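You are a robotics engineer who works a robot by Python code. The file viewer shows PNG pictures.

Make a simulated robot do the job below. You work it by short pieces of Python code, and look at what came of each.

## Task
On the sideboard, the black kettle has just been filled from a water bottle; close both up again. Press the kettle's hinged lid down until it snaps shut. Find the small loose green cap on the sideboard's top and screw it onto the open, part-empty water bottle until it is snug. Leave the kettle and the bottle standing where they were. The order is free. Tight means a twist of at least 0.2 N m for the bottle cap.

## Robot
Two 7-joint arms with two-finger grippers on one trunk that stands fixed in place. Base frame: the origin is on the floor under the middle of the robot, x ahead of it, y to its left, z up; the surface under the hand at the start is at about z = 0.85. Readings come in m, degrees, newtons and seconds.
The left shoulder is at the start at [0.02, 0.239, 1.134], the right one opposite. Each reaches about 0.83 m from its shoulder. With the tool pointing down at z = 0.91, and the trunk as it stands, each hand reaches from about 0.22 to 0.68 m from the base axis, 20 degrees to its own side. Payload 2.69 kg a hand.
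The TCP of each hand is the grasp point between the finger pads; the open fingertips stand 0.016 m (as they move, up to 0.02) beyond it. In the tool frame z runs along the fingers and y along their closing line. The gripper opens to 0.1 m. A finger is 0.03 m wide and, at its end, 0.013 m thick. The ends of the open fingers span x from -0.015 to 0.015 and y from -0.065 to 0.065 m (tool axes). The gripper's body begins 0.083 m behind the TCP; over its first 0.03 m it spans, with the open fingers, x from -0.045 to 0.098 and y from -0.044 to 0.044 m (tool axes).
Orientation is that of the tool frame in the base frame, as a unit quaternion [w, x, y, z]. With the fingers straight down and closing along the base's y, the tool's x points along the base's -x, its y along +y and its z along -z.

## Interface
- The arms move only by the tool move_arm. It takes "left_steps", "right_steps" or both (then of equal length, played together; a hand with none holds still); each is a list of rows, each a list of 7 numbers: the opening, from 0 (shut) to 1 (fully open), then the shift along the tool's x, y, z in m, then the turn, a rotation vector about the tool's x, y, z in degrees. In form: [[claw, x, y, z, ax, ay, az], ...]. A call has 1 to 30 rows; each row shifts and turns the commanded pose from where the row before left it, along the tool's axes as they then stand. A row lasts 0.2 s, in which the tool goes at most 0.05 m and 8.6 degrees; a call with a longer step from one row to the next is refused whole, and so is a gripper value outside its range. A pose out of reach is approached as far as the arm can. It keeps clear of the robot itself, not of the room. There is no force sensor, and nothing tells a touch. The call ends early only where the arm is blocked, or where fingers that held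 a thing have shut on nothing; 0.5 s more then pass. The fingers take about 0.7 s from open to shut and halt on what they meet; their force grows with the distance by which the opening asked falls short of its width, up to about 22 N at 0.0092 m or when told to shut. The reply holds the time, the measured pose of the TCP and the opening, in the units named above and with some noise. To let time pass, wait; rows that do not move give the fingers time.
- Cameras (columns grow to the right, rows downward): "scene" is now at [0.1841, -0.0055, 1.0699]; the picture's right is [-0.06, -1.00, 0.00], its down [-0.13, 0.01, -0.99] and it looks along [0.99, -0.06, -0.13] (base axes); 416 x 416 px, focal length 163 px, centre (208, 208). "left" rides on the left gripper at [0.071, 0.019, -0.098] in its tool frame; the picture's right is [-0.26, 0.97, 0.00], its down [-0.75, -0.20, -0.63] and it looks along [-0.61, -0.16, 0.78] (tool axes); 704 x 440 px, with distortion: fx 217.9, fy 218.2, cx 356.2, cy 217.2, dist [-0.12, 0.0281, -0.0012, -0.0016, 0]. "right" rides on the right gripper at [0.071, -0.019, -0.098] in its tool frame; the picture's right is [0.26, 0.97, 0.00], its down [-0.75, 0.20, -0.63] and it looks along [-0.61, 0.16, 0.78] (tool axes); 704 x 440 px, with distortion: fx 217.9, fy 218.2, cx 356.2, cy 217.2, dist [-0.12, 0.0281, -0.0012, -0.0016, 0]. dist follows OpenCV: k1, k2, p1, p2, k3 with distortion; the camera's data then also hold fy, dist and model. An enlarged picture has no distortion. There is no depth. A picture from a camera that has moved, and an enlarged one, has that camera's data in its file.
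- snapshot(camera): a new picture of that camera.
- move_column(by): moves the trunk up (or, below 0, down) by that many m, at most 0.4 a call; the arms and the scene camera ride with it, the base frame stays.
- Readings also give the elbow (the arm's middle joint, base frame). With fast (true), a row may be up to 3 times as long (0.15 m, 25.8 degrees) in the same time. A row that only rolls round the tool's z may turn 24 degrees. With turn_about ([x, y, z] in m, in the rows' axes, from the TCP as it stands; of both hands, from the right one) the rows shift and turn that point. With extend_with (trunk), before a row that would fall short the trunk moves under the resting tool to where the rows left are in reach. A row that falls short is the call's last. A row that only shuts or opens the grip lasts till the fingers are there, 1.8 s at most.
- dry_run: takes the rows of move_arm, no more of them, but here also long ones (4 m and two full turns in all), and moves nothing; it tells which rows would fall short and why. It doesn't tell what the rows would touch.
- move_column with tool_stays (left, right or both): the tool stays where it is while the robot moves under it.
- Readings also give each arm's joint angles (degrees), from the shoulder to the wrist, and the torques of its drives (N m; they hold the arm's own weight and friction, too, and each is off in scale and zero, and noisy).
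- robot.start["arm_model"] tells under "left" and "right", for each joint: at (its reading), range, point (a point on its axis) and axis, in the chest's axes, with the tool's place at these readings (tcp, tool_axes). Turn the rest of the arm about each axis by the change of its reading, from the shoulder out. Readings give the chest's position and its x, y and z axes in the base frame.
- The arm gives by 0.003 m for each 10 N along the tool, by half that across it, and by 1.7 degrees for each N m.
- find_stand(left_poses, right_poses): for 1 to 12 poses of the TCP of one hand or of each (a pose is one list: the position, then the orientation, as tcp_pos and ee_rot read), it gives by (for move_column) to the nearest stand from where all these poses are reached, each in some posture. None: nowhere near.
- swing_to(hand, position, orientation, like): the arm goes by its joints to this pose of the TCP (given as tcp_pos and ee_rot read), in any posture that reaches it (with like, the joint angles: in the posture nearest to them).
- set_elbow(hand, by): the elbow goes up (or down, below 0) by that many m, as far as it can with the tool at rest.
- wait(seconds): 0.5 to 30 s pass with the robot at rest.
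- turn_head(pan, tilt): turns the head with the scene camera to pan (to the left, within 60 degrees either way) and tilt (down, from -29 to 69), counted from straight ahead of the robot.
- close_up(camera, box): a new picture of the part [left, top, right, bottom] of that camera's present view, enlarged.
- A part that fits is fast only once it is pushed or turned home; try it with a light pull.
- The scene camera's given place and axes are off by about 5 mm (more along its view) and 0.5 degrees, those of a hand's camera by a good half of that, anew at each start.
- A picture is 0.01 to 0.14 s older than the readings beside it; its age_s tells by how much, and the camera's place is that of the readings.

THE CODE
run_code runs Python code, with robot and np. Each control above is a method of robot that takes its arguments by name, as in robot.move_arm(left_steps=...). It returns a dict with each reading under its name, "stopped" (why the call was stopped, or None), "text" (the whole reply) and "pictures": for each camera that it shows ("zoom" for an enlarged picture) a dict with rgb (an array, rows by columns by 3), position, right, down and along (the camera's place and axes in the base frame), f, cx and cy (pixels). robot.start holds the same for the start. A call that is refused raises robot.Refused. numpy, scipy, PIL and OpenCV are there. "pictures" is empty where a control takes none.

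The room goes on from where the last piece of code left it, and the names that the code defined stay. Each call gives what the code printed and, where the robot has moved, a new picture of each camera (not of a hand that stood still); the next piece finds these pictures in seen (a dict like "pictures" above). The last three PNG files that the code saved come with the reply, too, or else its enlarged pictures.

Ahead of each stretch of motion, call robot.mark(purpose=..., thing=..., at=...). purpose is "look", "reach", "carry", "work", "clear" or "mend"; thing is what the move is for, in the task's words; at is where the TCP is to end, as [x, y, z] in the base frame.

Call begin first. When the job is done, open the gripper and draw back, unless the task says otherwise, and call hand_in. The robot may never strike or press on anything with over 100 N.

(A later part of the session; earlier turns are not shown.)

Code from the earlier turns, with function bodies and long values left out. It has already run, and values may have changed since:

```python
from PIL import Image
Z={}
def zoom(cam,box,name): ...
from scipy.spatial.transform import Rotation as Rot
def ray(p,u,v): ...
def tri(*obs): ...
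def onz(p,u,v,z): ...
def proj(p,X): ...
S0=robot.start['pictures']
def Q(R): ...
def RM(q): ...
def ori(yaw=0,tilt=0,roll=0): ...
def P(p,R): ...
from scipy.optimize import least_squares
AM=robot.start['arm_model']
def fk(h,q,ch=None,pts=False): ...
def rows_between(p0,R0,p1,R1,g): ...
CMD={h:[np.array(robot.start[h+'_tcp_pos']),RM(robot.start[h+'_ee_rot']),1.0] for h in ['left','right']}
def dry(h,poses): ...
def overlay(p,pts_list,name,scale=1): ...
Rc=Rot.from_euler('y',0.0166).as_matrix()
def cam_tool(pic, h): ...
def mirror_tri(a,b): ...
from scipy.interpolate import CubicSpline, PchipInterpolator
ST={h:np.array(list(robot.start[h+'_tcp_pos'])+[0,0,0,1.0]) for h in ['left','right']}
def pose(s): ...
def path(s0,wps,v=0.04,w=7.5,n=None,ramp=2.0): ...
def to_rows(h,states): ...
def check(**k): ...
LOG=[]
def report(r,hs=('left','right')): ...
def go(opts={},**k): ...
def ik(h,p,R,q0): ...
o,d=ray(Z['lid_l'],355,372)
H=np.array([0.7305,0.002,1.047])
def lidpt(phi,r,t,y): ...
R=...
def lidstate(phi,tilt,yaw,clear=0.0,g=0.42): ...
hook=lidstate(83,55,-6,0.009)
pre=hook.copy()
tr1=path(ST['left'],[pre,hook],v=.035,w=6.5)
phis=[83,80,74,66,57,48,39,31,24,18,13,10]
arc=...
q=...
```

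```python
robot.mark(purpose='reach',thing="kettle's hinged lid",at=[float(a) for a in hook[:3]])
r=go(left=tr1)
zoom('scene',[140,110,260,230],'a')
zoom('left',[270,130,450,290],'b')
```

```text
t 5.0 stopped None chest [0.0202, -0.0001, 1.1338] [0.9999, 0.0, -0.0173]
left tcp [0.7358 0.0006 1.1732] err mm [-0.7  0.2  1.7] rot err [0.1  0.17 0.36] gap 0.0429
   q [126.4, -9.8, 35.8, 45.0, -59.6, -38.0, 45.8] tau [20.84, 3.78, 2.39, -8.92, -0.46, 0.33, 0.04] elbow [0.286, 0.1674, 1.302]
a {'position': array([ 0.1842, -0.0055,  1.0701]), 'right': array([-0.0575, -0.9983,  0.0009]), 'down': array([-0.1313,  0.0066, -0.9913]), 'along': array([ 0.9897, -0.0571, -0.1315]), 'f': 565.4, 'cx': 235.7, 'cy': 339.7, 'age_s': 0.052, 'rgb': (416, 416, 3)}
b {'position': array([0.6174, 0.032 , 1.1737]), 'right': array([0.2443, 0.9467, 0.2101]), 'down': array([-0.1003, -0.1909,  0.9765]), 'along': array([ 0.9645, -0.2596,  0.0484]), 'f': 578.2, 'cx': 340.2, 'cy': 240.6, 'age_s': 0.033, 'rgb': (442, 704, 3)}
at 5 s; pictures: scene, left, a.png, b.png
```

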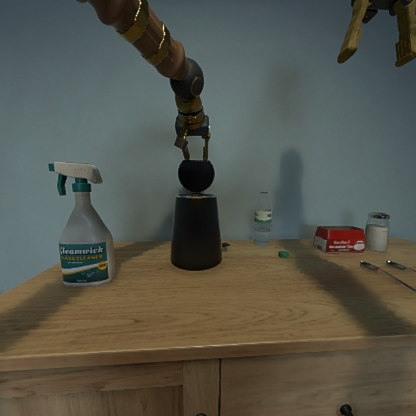

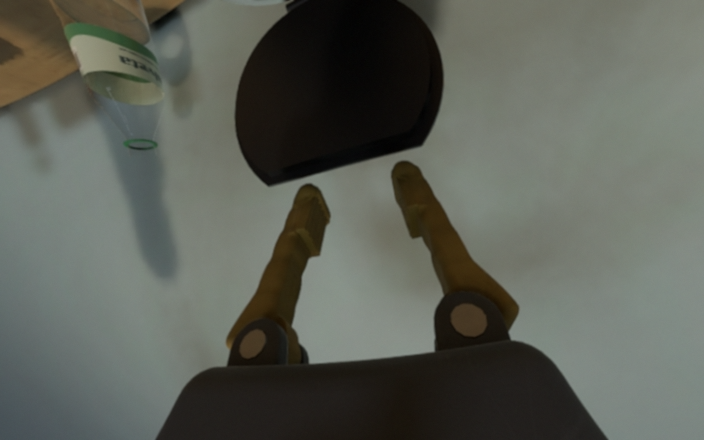

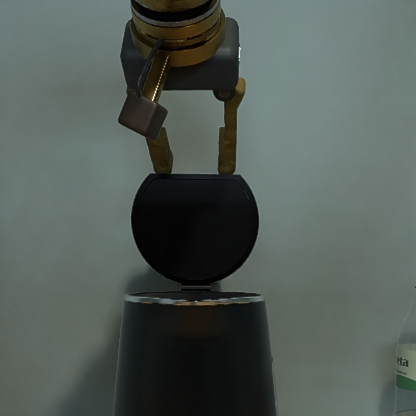

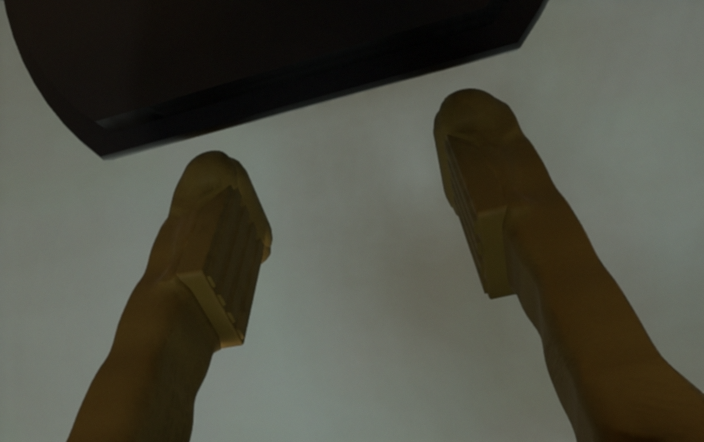

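```python
print(tri(('lid_l',488,338),('b',521,46)),tri(('lid_l',157,392),('b',101,158)))
print(tri(('k_s2',126,59),('lid_l',488,338),('b',521,46)),tri(('k_s2',281,61),('lid_l',157,392),('b',101,158)))
p=np.array(r['left_tcp_pos']);R=RM(r['left_ee_rot'])
for uv in [(210,151),(468,89),(206,178),(470,118)]:
    o,d=ray(Z['b'],*uv);o=R.T@(o-p);d=R.T@d
    print(o,[o+d*(x-o[0])/d[0] for x in (.0085,.013)])
zoom('left',[110,120,175,165],'ring_l')
zoom('left',[50,20,180,120],'lab_l')
```

```text
(array([0.7191, 0.0422, 1.153 ]), array([0.0007, 0.0007])) (array([ 0.7159, -0.0371,  1.154 ]), array([0.0008, 0.0008]))
(array([0.7193, 0.0422, 1.1528]), array([0.0002, 0.0006, 0.0008])) (array([ 0.7189, -0.0394,  1.1526]), array([0.0009, 0.0016, 0.0009]))
[ 0.0693  0.0196 -0.0991] [array([ 0.0085, -0.0296,  0.0236]), array([ 0.013 , -0.0259,  0.0145])]
[ 0.0693  0.0196 -0.0991] [array([0.0085, 0.0329, 0.0236]), array([0.013 , 0.0319, 0.0145])]
[ 0.0693  0.0196 -0.0991] [array([ 0.0085, -0.0281,  0.011 ]), array([ 0.013 , -0.0246,  0.0028])]
[ 0.0693  0.0196 -0.0991] [array([0.0085, 0.0311, 0.0104]), array([0.013 , 0.0302, 0.0023])]
ring_l {'position': array([0.6174, 0.032 , 1.1737]), 'right': array([0.2443, 0.9467, 0.2101]), 'down': array([-0.1003, -0.1909,  0.9765]), 'along': array([ 0.9645, -0.2596,  0.0484]), 'f': 1799.8, 'cx': 2318.1, 'cy': 907.6, 'age_s': 0.033, 'rgb': (442, 704, 3)}
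lab_l {'position': array([0.6174, 0.032 , 1.1737]), 'right': array([0.2443, 0.9467, 0.2101]), 'down': array([-0.1003, -0.1909,  0.9765]), 'along': array([ 0.9645, -0.2596,  0.0484]), 'f': 821.0, 'cx': 1363.2, 'cy': 842.0, 'age_s': 0.033, 'rgb': (442, 704, 3)}
at 5 s; pictures: ring_l.png, lab_l.png
```

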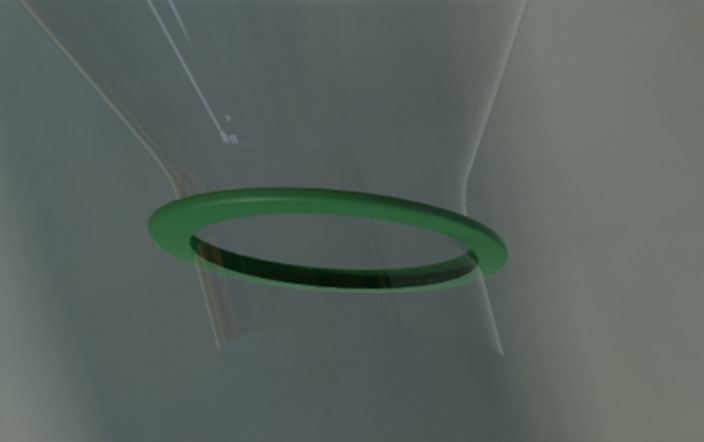

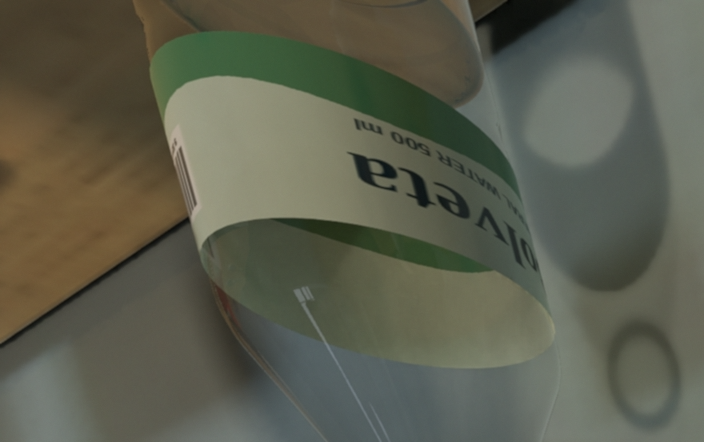

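```python
print('ring',tri(('n_s',220,125),('n_r',352,258),('ring_l',328,240)))
print('ring',tri(('n_s',220,125),('ring_l',328,240)),tri(('n_r',352,258),('ring_l',328,240)))
robot.mark(purpose='work',thing="kettle's hinged lid",at=[float(a) for a in lidstate(0,19,-2)[:3]])
r=go(left=arc)
zoom('scene',[162,150,232,220],'a')
zoom('scene',[140,150,270,280],'b')
```

```text
ring (array([ 0.7824, -0.2463,  1.0494]), array([0.0044, 0.0041, 0.0012]))
ring (array([ 0.7859, -0.2517,  1.0471]), array([0.0012, 0.0012])) (array([ 0.7813, -0.2436,  1.0525]), array([0.0009, 0.0009]))
t 7.8 stopped None chest [0.0203, -0.0002, 1.1332] [0.9998, 0.0, -0.0174]
left tcp [0.6431 0.0028 1.0912] err mm [-1.6  0.9  3.1] rot err [-0.17  0.16 -0.13] gap 0.0429
   q [124.0, -7.5, 44.9, 47.6, -47.1, -65.1, 38.8] tau [19.52, 2.34, 3.35, -8.01, -0.27, 0.15, 0.06] elbow [0.2949, 0.1761, 1.2948]
a {'position': array([ 0.1843, -0.0055,  1.0695]), 'right': array([-0.0575, -0.9983,  0.001 ]), 'down': array([-0.1315,  0.0066, -0.9913]), 'along': array([ 0.9897, -0.0571, -0.1316]), 'f': 969.3, 'cx': 273.4, 'cy': 344.7, 'age_s': 0.034, 'rgb': (416, 416, 3)}
b {'position': array([ 0.1843, -0.0055,  1.0695]), 'right': array([-0.0575, -0.9983,  0.001 ]), 'down': array([-0.1315,  0.0066, -0.9913]), 'along': array([ 0.9897, -0.0571, -0.1316]), 'f': 521.9, 'cx': 217.6, 'cy': 185.6, 'age_s': 0.034, 'rgb': (416, 416, 3)}
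at 8 s; pictures: scene, left, a.png, b.png
```

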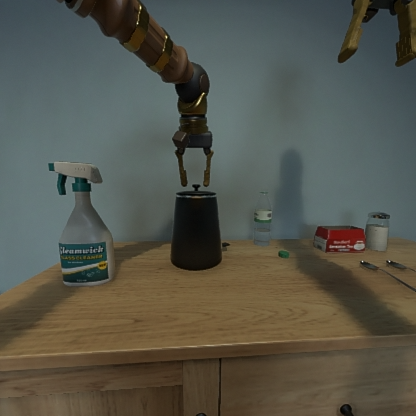

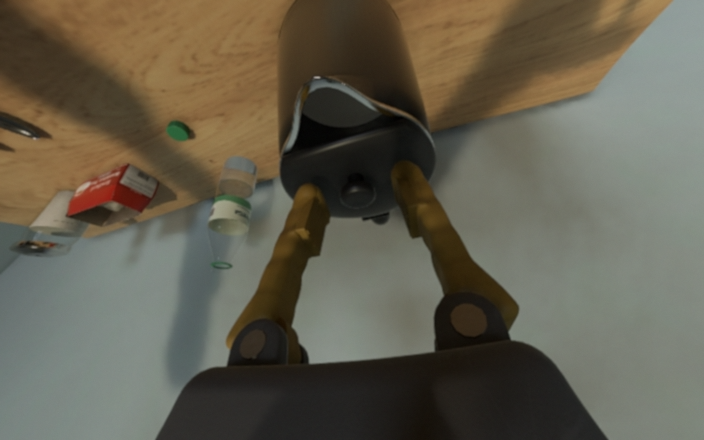

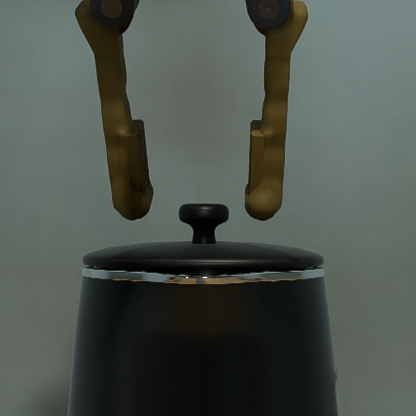

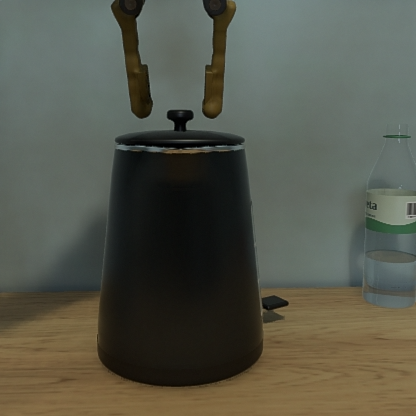

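```python
def bright(name,g=0.55):
    a=(255*(Z[name]['rgb']/255.)**g).astype(np.uint8);Image.fromarray(a).resize((a.shape[1]*2,a.shape[0]*2),Image.LANCZOS).save(name+'.png')
zoom('left',[150,108,210,152],'cap_l')
zoom('scene',[172,170,222,220],'lid0');bright('lid0')
zoom('left',[260,70,460,230],'lid0l');bright('lid0l',.7)
```

```text
cap_l {'position': array([0.5408, 0.0268, 1.154 ]), 'right': array([0.2799, 0.9551, 0.0972]), 'down': array([ 0.4369, -0.217 ,  0.873 ]), 'along': array([ 0.8548, -0.2019, -0.478 ]), 'f': 1814.2, 'cx': 1959.7, 'cy': 1016.2, 'age_s': 0.048, 'rgb': (442, 704, 3)}
lid0 {'position': array([ 0.1843, -0.0055,  1.0695]), 'right': array([-0.0575, -0.9983,  0.001 ]), 'down': array([-0.1315,  0.0066, -0.9913]), 'along': array([ 0.9897, -0.0571, -0.1316]), 'f': 1357.0, 'cx': 299.5, 'cy': 316.2, 'age_s': 0.034, 'rgb': (416, 416, 3)}
lid0l {'position': array([0.5408, 0.0268, 1.154 ]), 'right': array([0.2799, 0.9551, 0.0972]), 'down': array([ 0.4369, -0.217 ,  0.873 ]), 'along': array([ 0.8548, -0.2019, -0.478 ]), 'f': 557.9, 'cx': 339.6, 'cy': 407.6, 'age_s': 0.048, 'rgb': (442, 704, 3)}
at 8 s; pictures: cap_l.png, lid0.png, lid0l.png
```

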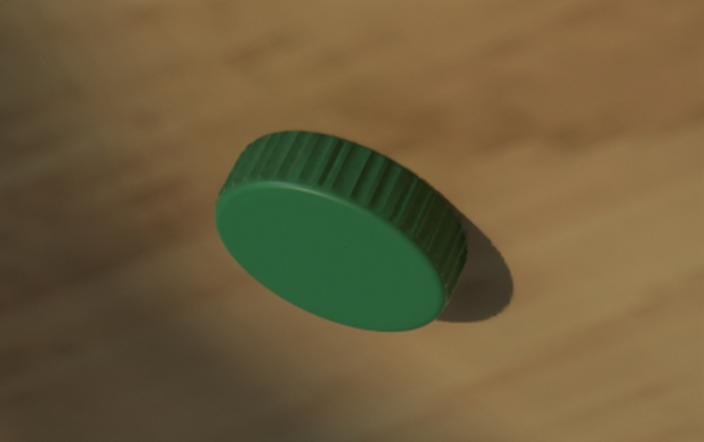

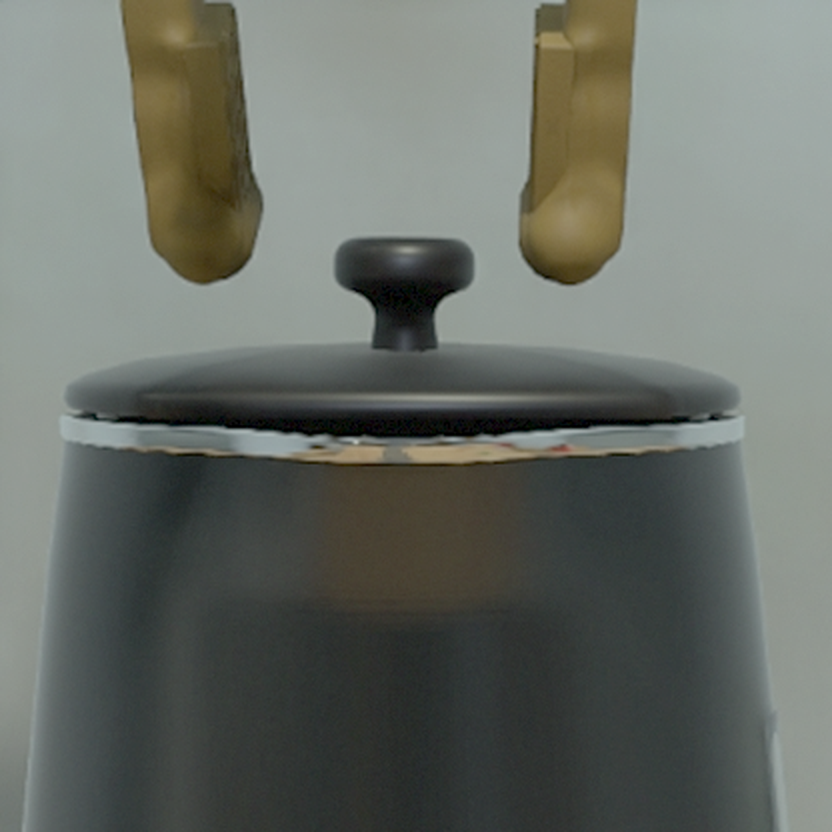

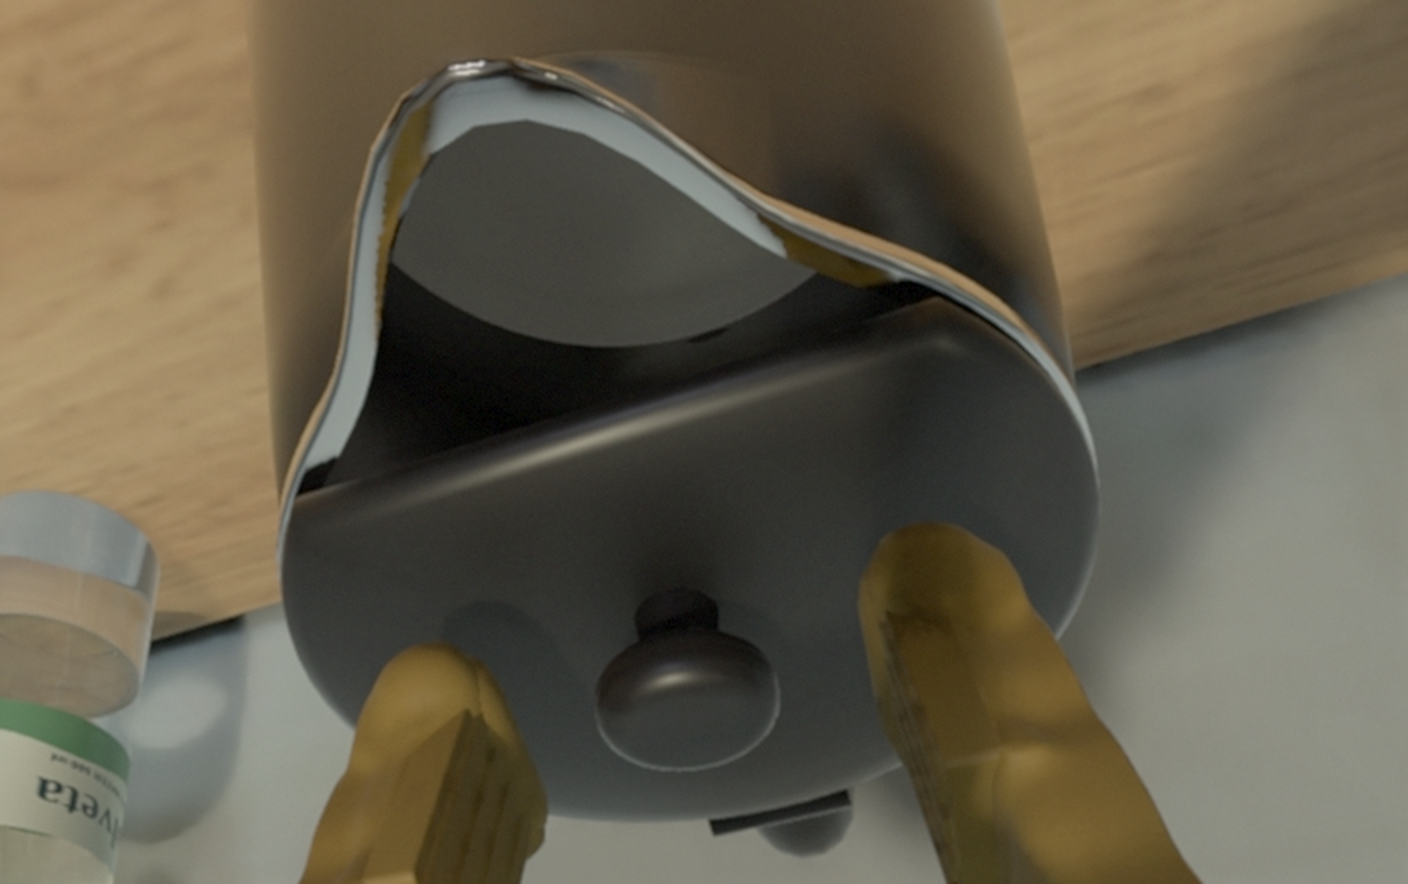

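```python
r_free=r
s=ST['left'].copy();s[2]-=0.021;s[4]=22
tr=path(ST['left'],[s],n=5)
check(left=tr)
r=go(left=tr)
def jac(h,q):
    X,R=fk(h,q);J=np.zeros((6,7))
    for i in range(7):
        dq=np.array(q,float);dq[i]+=0.01;X2,R2=fk(h,dq)
        J[:3,i]=(X2-X)/np.radians(.01);J[3:,i]=Rot.from_matrix(R2@R.T).as_rotvec()/np.radians(.01)
    return J
def force(h,a,b):
    J=jac(h,b[h+'_joint angles']);dt=np.array(b[h+'_joint torques'])-a[h+'_joint torques']
    return np.linalg.lstsq(J[:3].T,dt,rcond=None)[0]
print('force by hand',force('left',r_free,r))
zoom('scene',[172,170,222,220],'lid1');bright('lid1')
```

```text
left_steps 5 max step 0.007 0.33
every row is in reach
t 9.2 stopped None chest [0.0188, -0.0, 1.1334] [0.9999, 0.0, -0.0165]
left tcp [0.6452 0.0018 1.076 ] err mm [ 0.5 -0.1  8.9] rot err [-0.24 -0.25  0.1 ] gap 0.0429
   q [122.4, -7.9, 44.2, 47.0, -46.9, -64.4, 38.8] tau [12.95, 0.36, 2.07, -3.21, 0.28, -0.47, -0.05] elbow [0.2969, 0.1713, 1.2837]
force by hand [ -3.1613   0.1786 -11.0943]
lid1 {'position': array([ 0.1835, -0.0055,  1.0697]), 'right': array([-0.0575, -0.9983,  0.001 ]), 'down': array([-0.1306,  0.0066, -0.9914]), 'along': array([ 0.9898, -0.0571, -0.1308]), 'f': 1357.0, 'cx': 299.5, 'cy': 316.2, 'age_s': 0.028, 'rgb': (416, 416, 3)}
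at 9 s; pictures: scene, left, lid1.png
```

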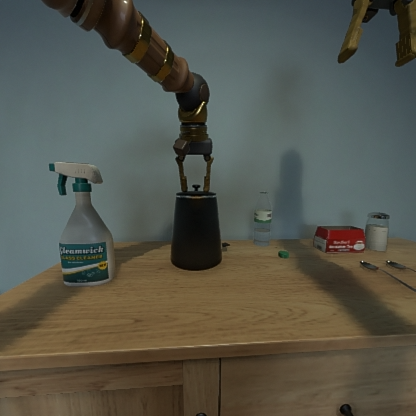

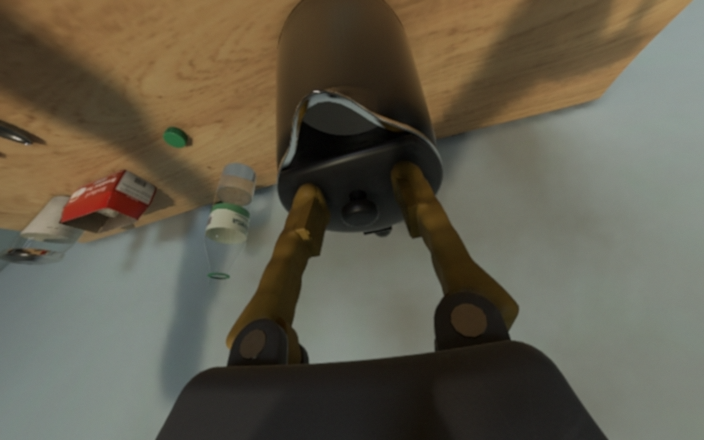

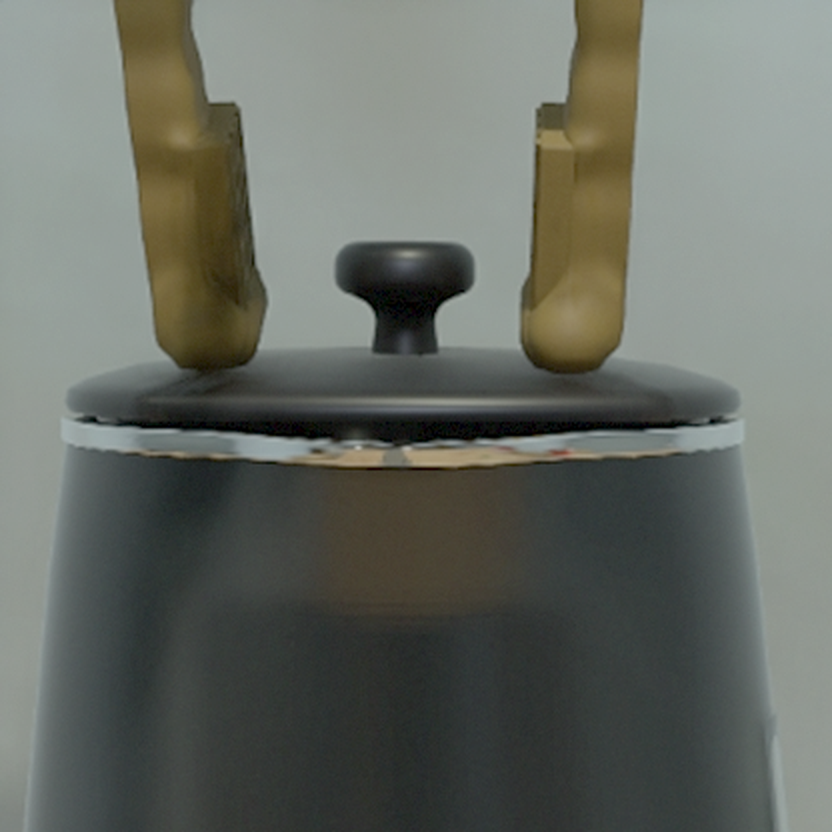

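```python
print('lid corners',tri(('lid0l',471,149),('lid0',67.5,208.5)),tri(('lid0l',147.5,247.5),('lid0',341,208.5)))
print('spout',tri(('lid0l',232,30),('lid0',199,223)))
print('cap',tri(('cap_l',330,259),('c_s',206,191),('b_r',278,65)))
print('cap l+s',tri(('cap_l',330,259),('c_s',206,191)),'l+r',tri(('cap_l',330,259),('b_r',278,65)))
zoom('left',[270,130,340,200],'a');bright('a')
zoom('left',[385,110,455,180],'b');bright('b')
zoom('scene',[172,184,196,208],'c');bright('c')
```

```text
lid corners (array([0.631 , 0.0434, 1.046 ]), array([0.0011, 0.0011])) (array([ 0.6325, -0.0431,  1.0446]), array([0.0023, 0.0023]))
spout (array([0.5922, 0.0018, 1.0435]), array([0.0007, 0.0007]))
cap (array([ 0.6725, -0.2754,  0.862 ]), array([0.0015, 0.0043, 0.0045]))
cap l+s (array([ 0.6748, -0.281 ,  0.8578]), array([0.0007, 0.0007])) l+r (array([ 0.6719, -0.2726,  0.8674]), array([0.0012, 0.0012]))
a {'position': array([0.5448, 0.0246, 1.1393]), 'right': array([0.2799, 0.9556, 0.092 ]), 'down': array([ 0.4476, -0.2147,  0.868 ]), 'along': array([ 0.8493, -0.2018, -0.4879]), 'f': 1317.2, 'cx': 670.6, 'cy': 545.2, 'age_s': 0.043, 'rgb': (442, 704, 3)}
b {'position': array([0.5448, 0.0246, 1.1393]), 'right': array([0.2799, 0.9556, 0.092 ]), 'down': array([ 0.4476, -0.2147,  0.868 ]), 'along': array([ 0.8493, -0.2018, -0.4879]), 'f': 1273.0, 'cx': -38.0, 'cy': 659.8, 'age_s': 0.043, 'rgb': (442, 704, 3)}
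c {'position': array([ 0.1835, -0.0055,  1.0697]), 'right': array([-0.0575, -0.9983,  0.001 ]), 'down': array([-0.1306,  0.0066, -0.9914]), 'along': array([ 0.9898, -0.0571, -0.1308]), 'f': 2609.6, 'cx': 592.0, 'cy': 400.0, 'age_s': 0.028, 'rgb': (416, 416, 3)}
at 9 s; pictures: a.png, b.png, c.png
```

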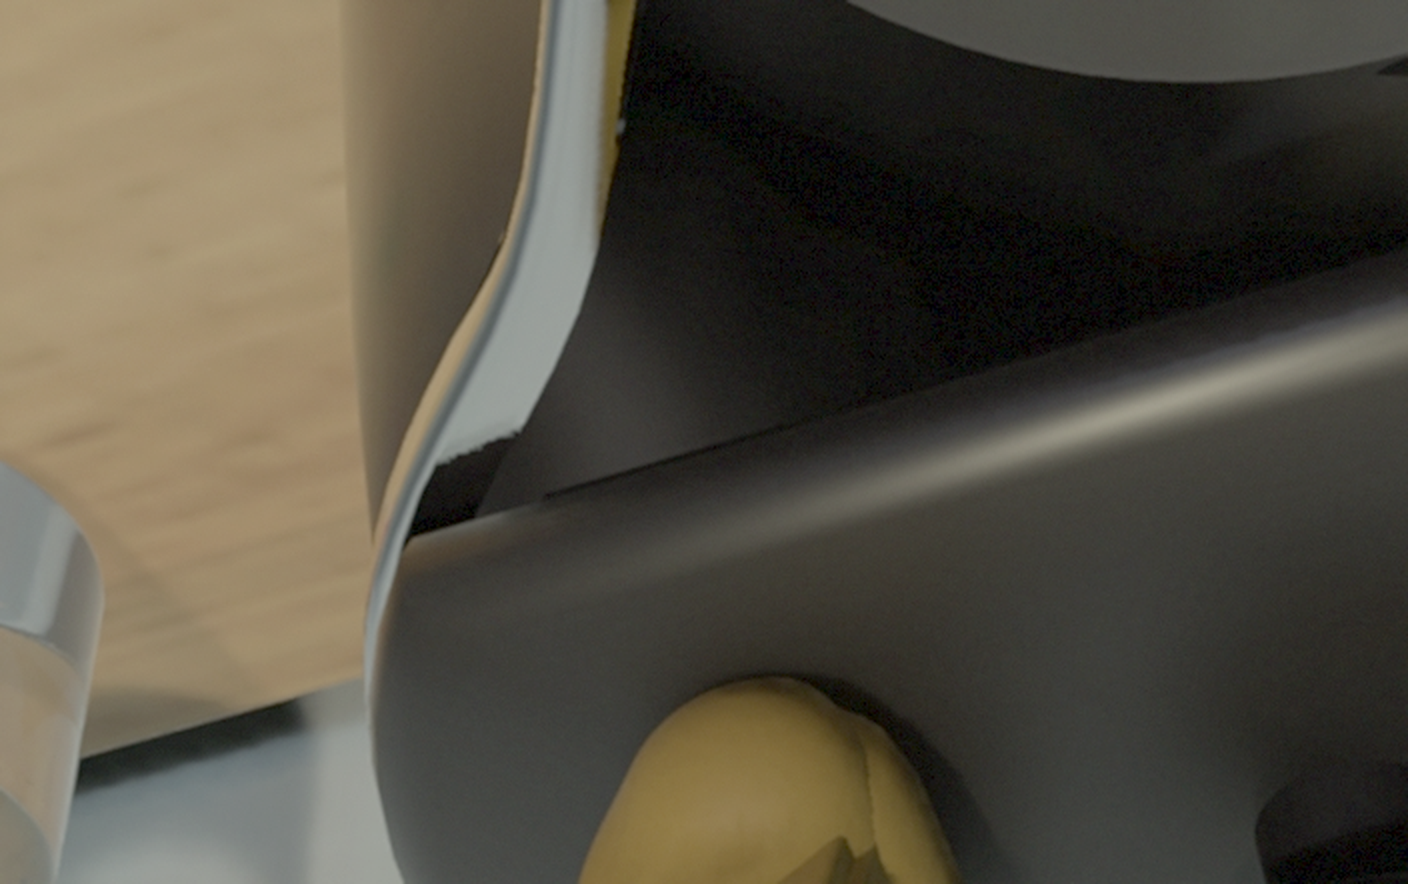

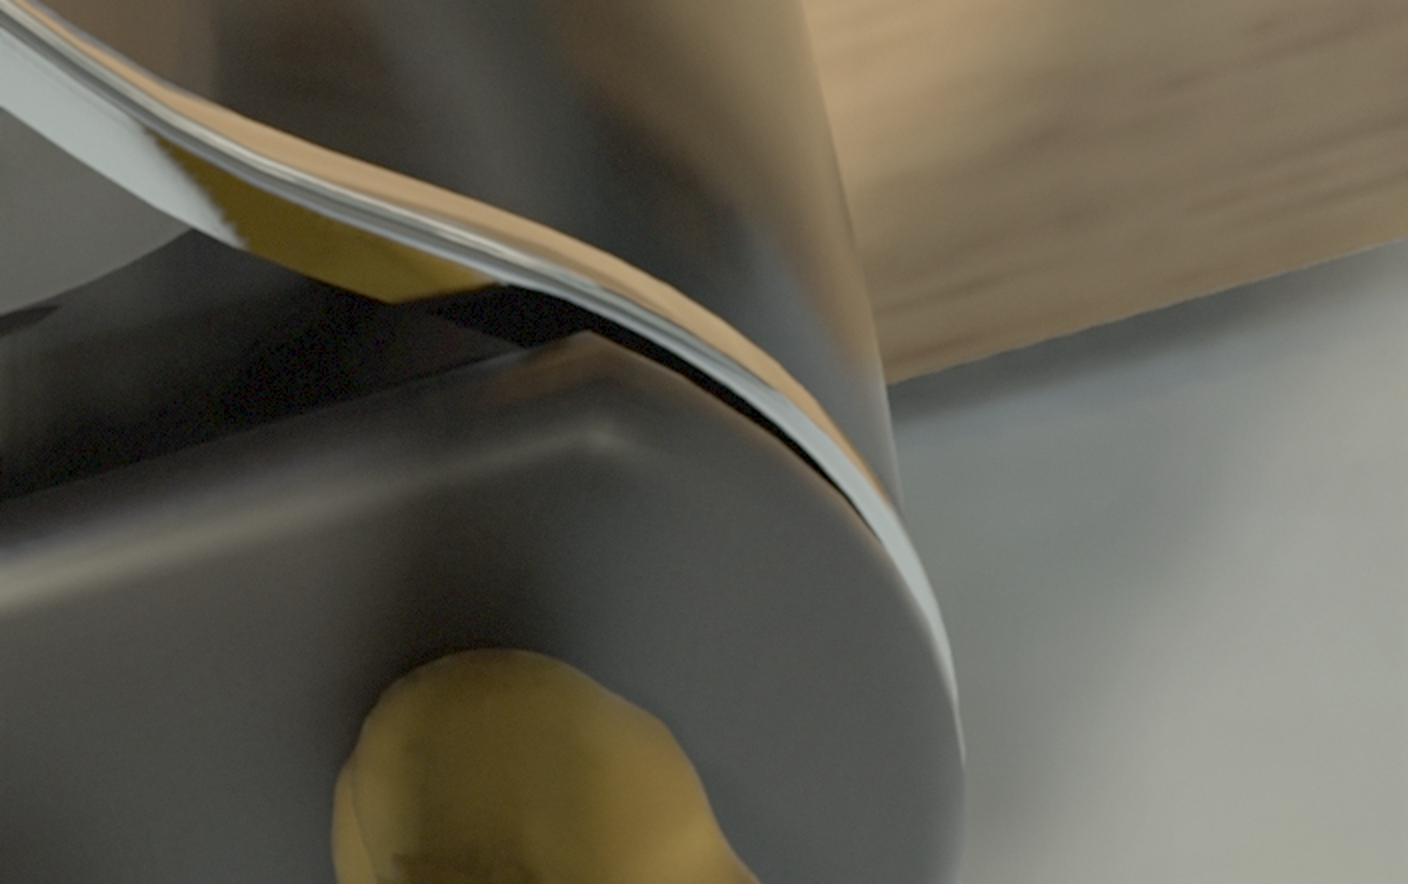

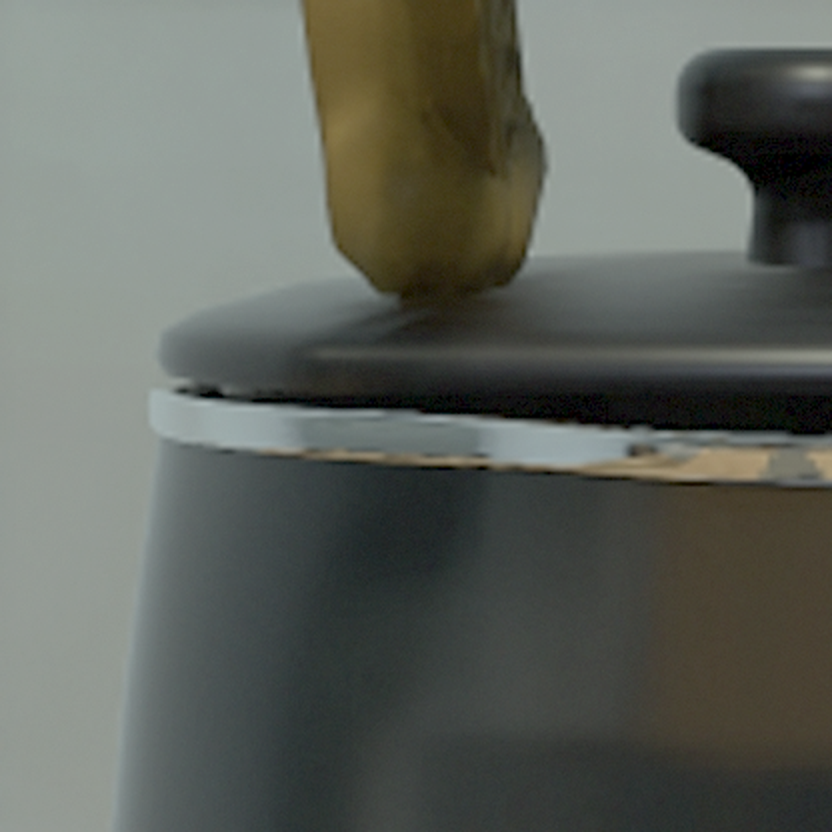

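```python
trL=path(ST['left'],[[.632,.004,1.12,-2,19,-4,.44],[.49,.08,1.13,0,0,-90,.55]],v=.035,w=8)
check(left=trL)
def capstate(c,yaw,tilt,roll,g,dz=0):
    # c = point where the middle of the fingertips' bulge is to be
    R=ori(yaw,tilt,roll);return np.r_[np.array(c)+[0,0,dz]-R@[0,0,.0135],yaw,tilt,roll,g]
capR=capstate([.673,-.277,.859],0,12,0,.55,0.03)
w1=capR.copy();w1[:3]+=[-.02,-.004,.07];w1[6]=.58
trR=path(ST['right'],[w1,capR],v=.04)
check(right=np.r_[trR,[capstate([.673,-.277,.859],0,12,0,.55)]])
print(trR)
```

```text
left_steps 15 max step 0.0262 7.93
every row is in reach
right_steps 15 max step 0.0375 1.92
every row is in reach
[[ 0.5011 -0.3223  1.3042  0.      0.5455  0.      0.9841]
 [ 0.5152 -0.3179  1.2801  0.      2.1031  0.      0.9386]
 [ 0.5332 -0.3124  1.2477  0.      4.0257  0.      0.882 ]
 [ 0.5503 -0.3073  1.2148  0.      5.7746  0.      0.8296]
 [ 0.5667 -0.3026  1.1814  0.      7.3359  0.      0.7813]
 [ 0.5823 -0.2982  1.1476  0.      8.6956  0.      0.7373]
 [ 0.5971 -0.2941  1.1135  0.      9.8401  0.      0.6976]
 [ 0.6112 -0.2904  1.079   0.     10.7559  0.      0.6621]
 [ 0.6247 -0.287   1.0441  0.     11.4299  0.      0.6308]
 [ 0.6375 -0.2839  1.0091  0.     11.8489  0.      0.6038]
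 [ 0.6497 -0.2811  0.9738  0.     11.9997  0.      0.5809]
 [ 0.6606 -0.2788  0.938   0.     12.      0.      0.563 ]
 [ 0.6679 -0.2774  0.9111  0.     12.      0.      0.5528]
 [ 0.6702 -0.277   0.9022  0.     12.      0.      0.55  ]]
at 9 s; pictures: scene
```

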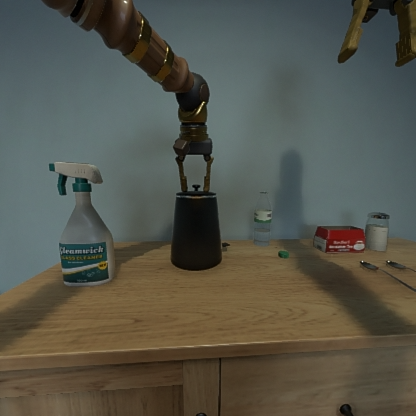

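```python
fl=lambda s:[float(a) for a in s[:3]]
robot.mark(purpose='clear',thing="kettle's hinged lid",at=fl(trL[-1]))
r=go(left=trL)
robot.mark(purpose='reach',thing="small loose green cap",at=[.670,-.277,.872])
r=go(right=trR)
report(r,['left'])
zoom('scene',[252,215,316,279],'c_s1')
zoom('right',[270,120,450,260],'c_r1')
zoom('scene',[172,170,222,220],'lid2');bright('lid2')
```

```text
t 12.9 stopped None chest [0.0207, -0.0004, 1.1346] [0.9998, 0.0, -0.0173]
left tcp [0.4903 0.0797 1.1328] err mm [ 0.3 -0.3  2.8] rot err [-0.16 -0.16  0.  ] gap 0.0557
   q [146.5, 3.4, 35.6, 78.2, -22.4, -75.1, 125.1] tau [15.41, 2.46, 2.97, -8.19, -0.05, -0.11, 0.01] elbow [0.2185, 0.2409, 1.3903]
t 17.2 stopped None chest [0.0208, -0.0004, 1.1346] [0.9999, 0.0, -0.0173]
right tcp [ 0.6709 -0.2771  0.9031] err mm [ 0.7 -0.1  0.9] rot err [-0.01 -0.29  0.11] gap 0.0561
   q [111.5, 3.7, -0.8, 48.5, 0.3, -49.7, -4.1] tau [20.75, -0.99, -0.38, -5.88, 0.03, 0.41, -0.05] elbow [0.3332, -0.2603, 1.2272]
t 17.2 stopped None chest [0.0208, -0.0004, 1.1346] [0.9999, 0.0, -0.0173]
left tcp [0.4898 0.0795 1.1329] err mm [-0.2 -0.5  2.9] rot err [-0.16 -0.   -0.16] gap 0.0557
   q [146.5, 3.4, 35.6, 78.3, -22.4, -75.1, 125.1] tau [15.72, 2.06, 2.89, -8.25, 0.0, -0.03, 0.07] elbow [0.2185, 0.2409, 1.3903]
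c_s1 {'position': array([ 0.1842, -0.0055,  1.07  ]), 'right': array([-0.0575, -0.9983,  0.001 ]), 'down': array([-0.1314,  0.0066, -0.9913]), 'along': array([ 0.9897, -0.0571, -0.1316]), 'f': 1060.1, 'cx': -286.0, 'cy': -45.5, 'age_s': 0.046, 'rgb': (416, 416, 3)}
c_r1 {'position': array([ 0.5797, -0.2956,  0.9869]), 'right': array([-0.2545,  0.9655, -0.0564]), 'down': array([0.5984, 0.203 , 0.7751]), 'along': array([ 0.7597,  0.1635, -0.6293]), 'f': 660.6, 'cx': 338.5, 'cy': 308.0, 'age_s': 0.051, 'rgb': (442, 704, 3)}
lid2 {'position': array([ 0.1842, -0.0055,  1.07  ]), 'right': array([-0.0575, -0.9983,  0.001 ]), 'down': array([-0.1314,  0.0066, -0.9913]), 'along': array([ 0.9897, -0.0571, -0.1316]), 'f': 1357.0, 'cx': 299.5, 'cy': 316.2, 'age_s': 0.046, 'rgb': (416, 416, 3)}
at 17 s; pictures: scene, right, left, c_s1.png, c_r1.png, lid2.png
```

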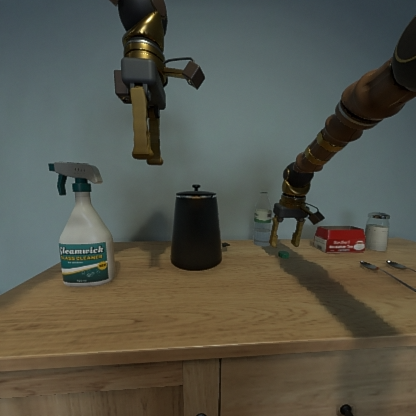

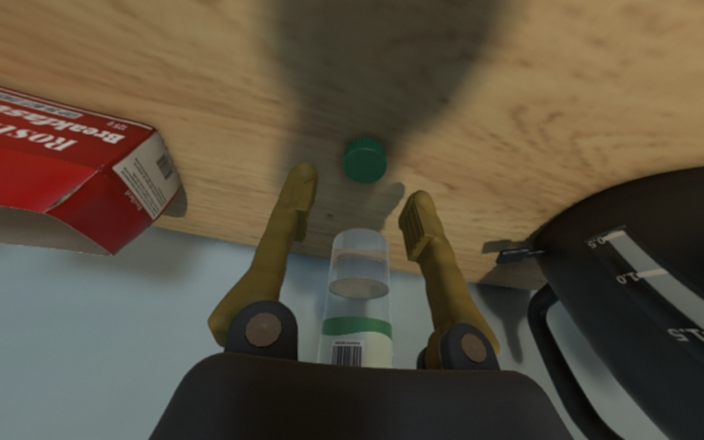

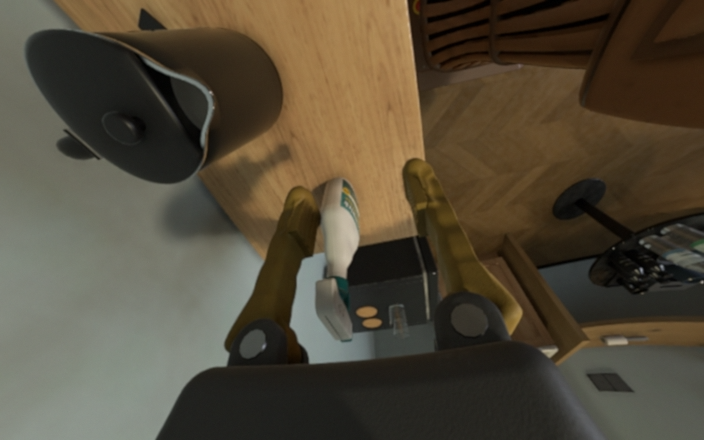

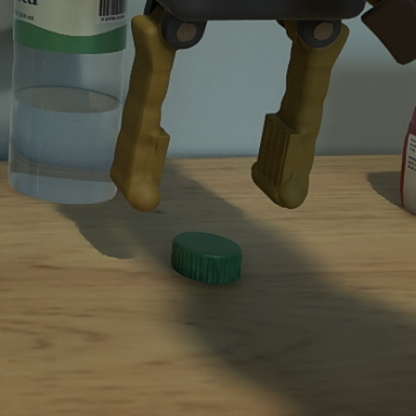

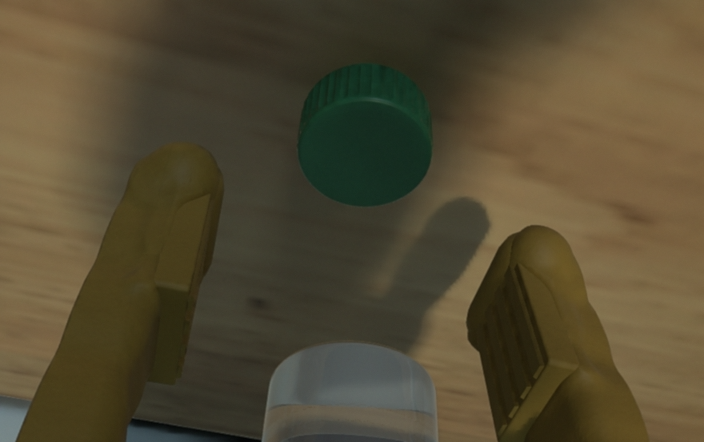

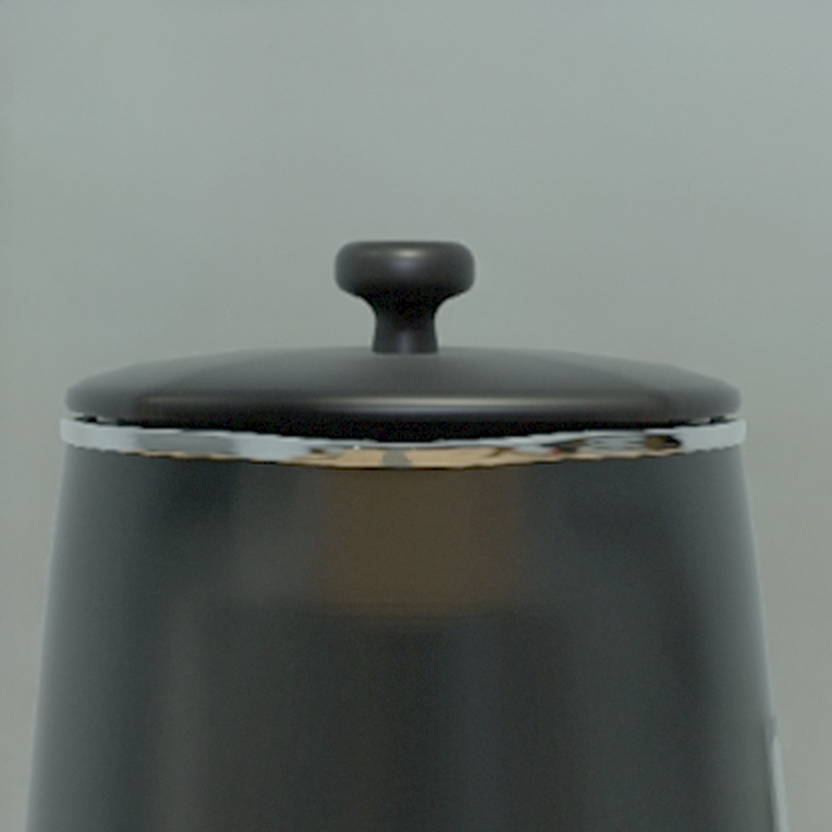

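```python
R1=r
def avg_read(n=6):
    rs=[robot.snapshot(camera='scene') for _ in range(n)]
    return rs
rs=avg_read(2);print(rs[0].keys());print(rs[0]['text'][:600])
zoom('right',[230,280,510,400],'piv_r')
zoom('left',[215,280,505,400],'piv_l')
zoom('scene',[266,212,310,256],'piv_s');bright('piv_s',.7)
```

```text
dict_keys(['stopped', 'text', 'taken', 'pictures'])
taken
piv_r {'position': array([ 0.5797, -0.2956,  0.9869]), 'right': array([-0.2545,  0.9655, -0.0564]), 'down': array([0.5984, 0.203 , 0.7751]), 'along': array([ 0.7597,  0.1635, -0.6293]), 'f': 483.4, 'cx': 313.0, 'cy': -81.4, 'age_s': 0.051, 'rgb': (442, 704, 3)}
piv_l {'position': array([0.4706, 0.0096, 1.2291]), 'right': array([-0.9657,  0.26  , -0.0002]), 'down': array([0.2021, 0.7514, 0.6281]), 'along': array([ 0.1635,  0.6064, -0.7782]), 'f': 466.3, 'cx': 339.7, 'cy': -70.3, 'age_s': 0.028, 'rgb': (442, 704, 3)}
piv_s {'position': array([ 0.1842, -0.0055,  1.07  ]), 'right': array([-0.0575, -0.9983,  0.001 ]), 'down': array([-0.1314,  0.0066, -0.9913]), 'along': array([ 0.9897, -0.0571, -0.1316]), 'f': 1542.0, 'cx': -548.4, 'cy': -37.8, 'age_s': 0.046, 'rgb': (416, 416, 3)}
at 17 s; pictures: piv_r.png, piv_l.png, piv_s.png
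```

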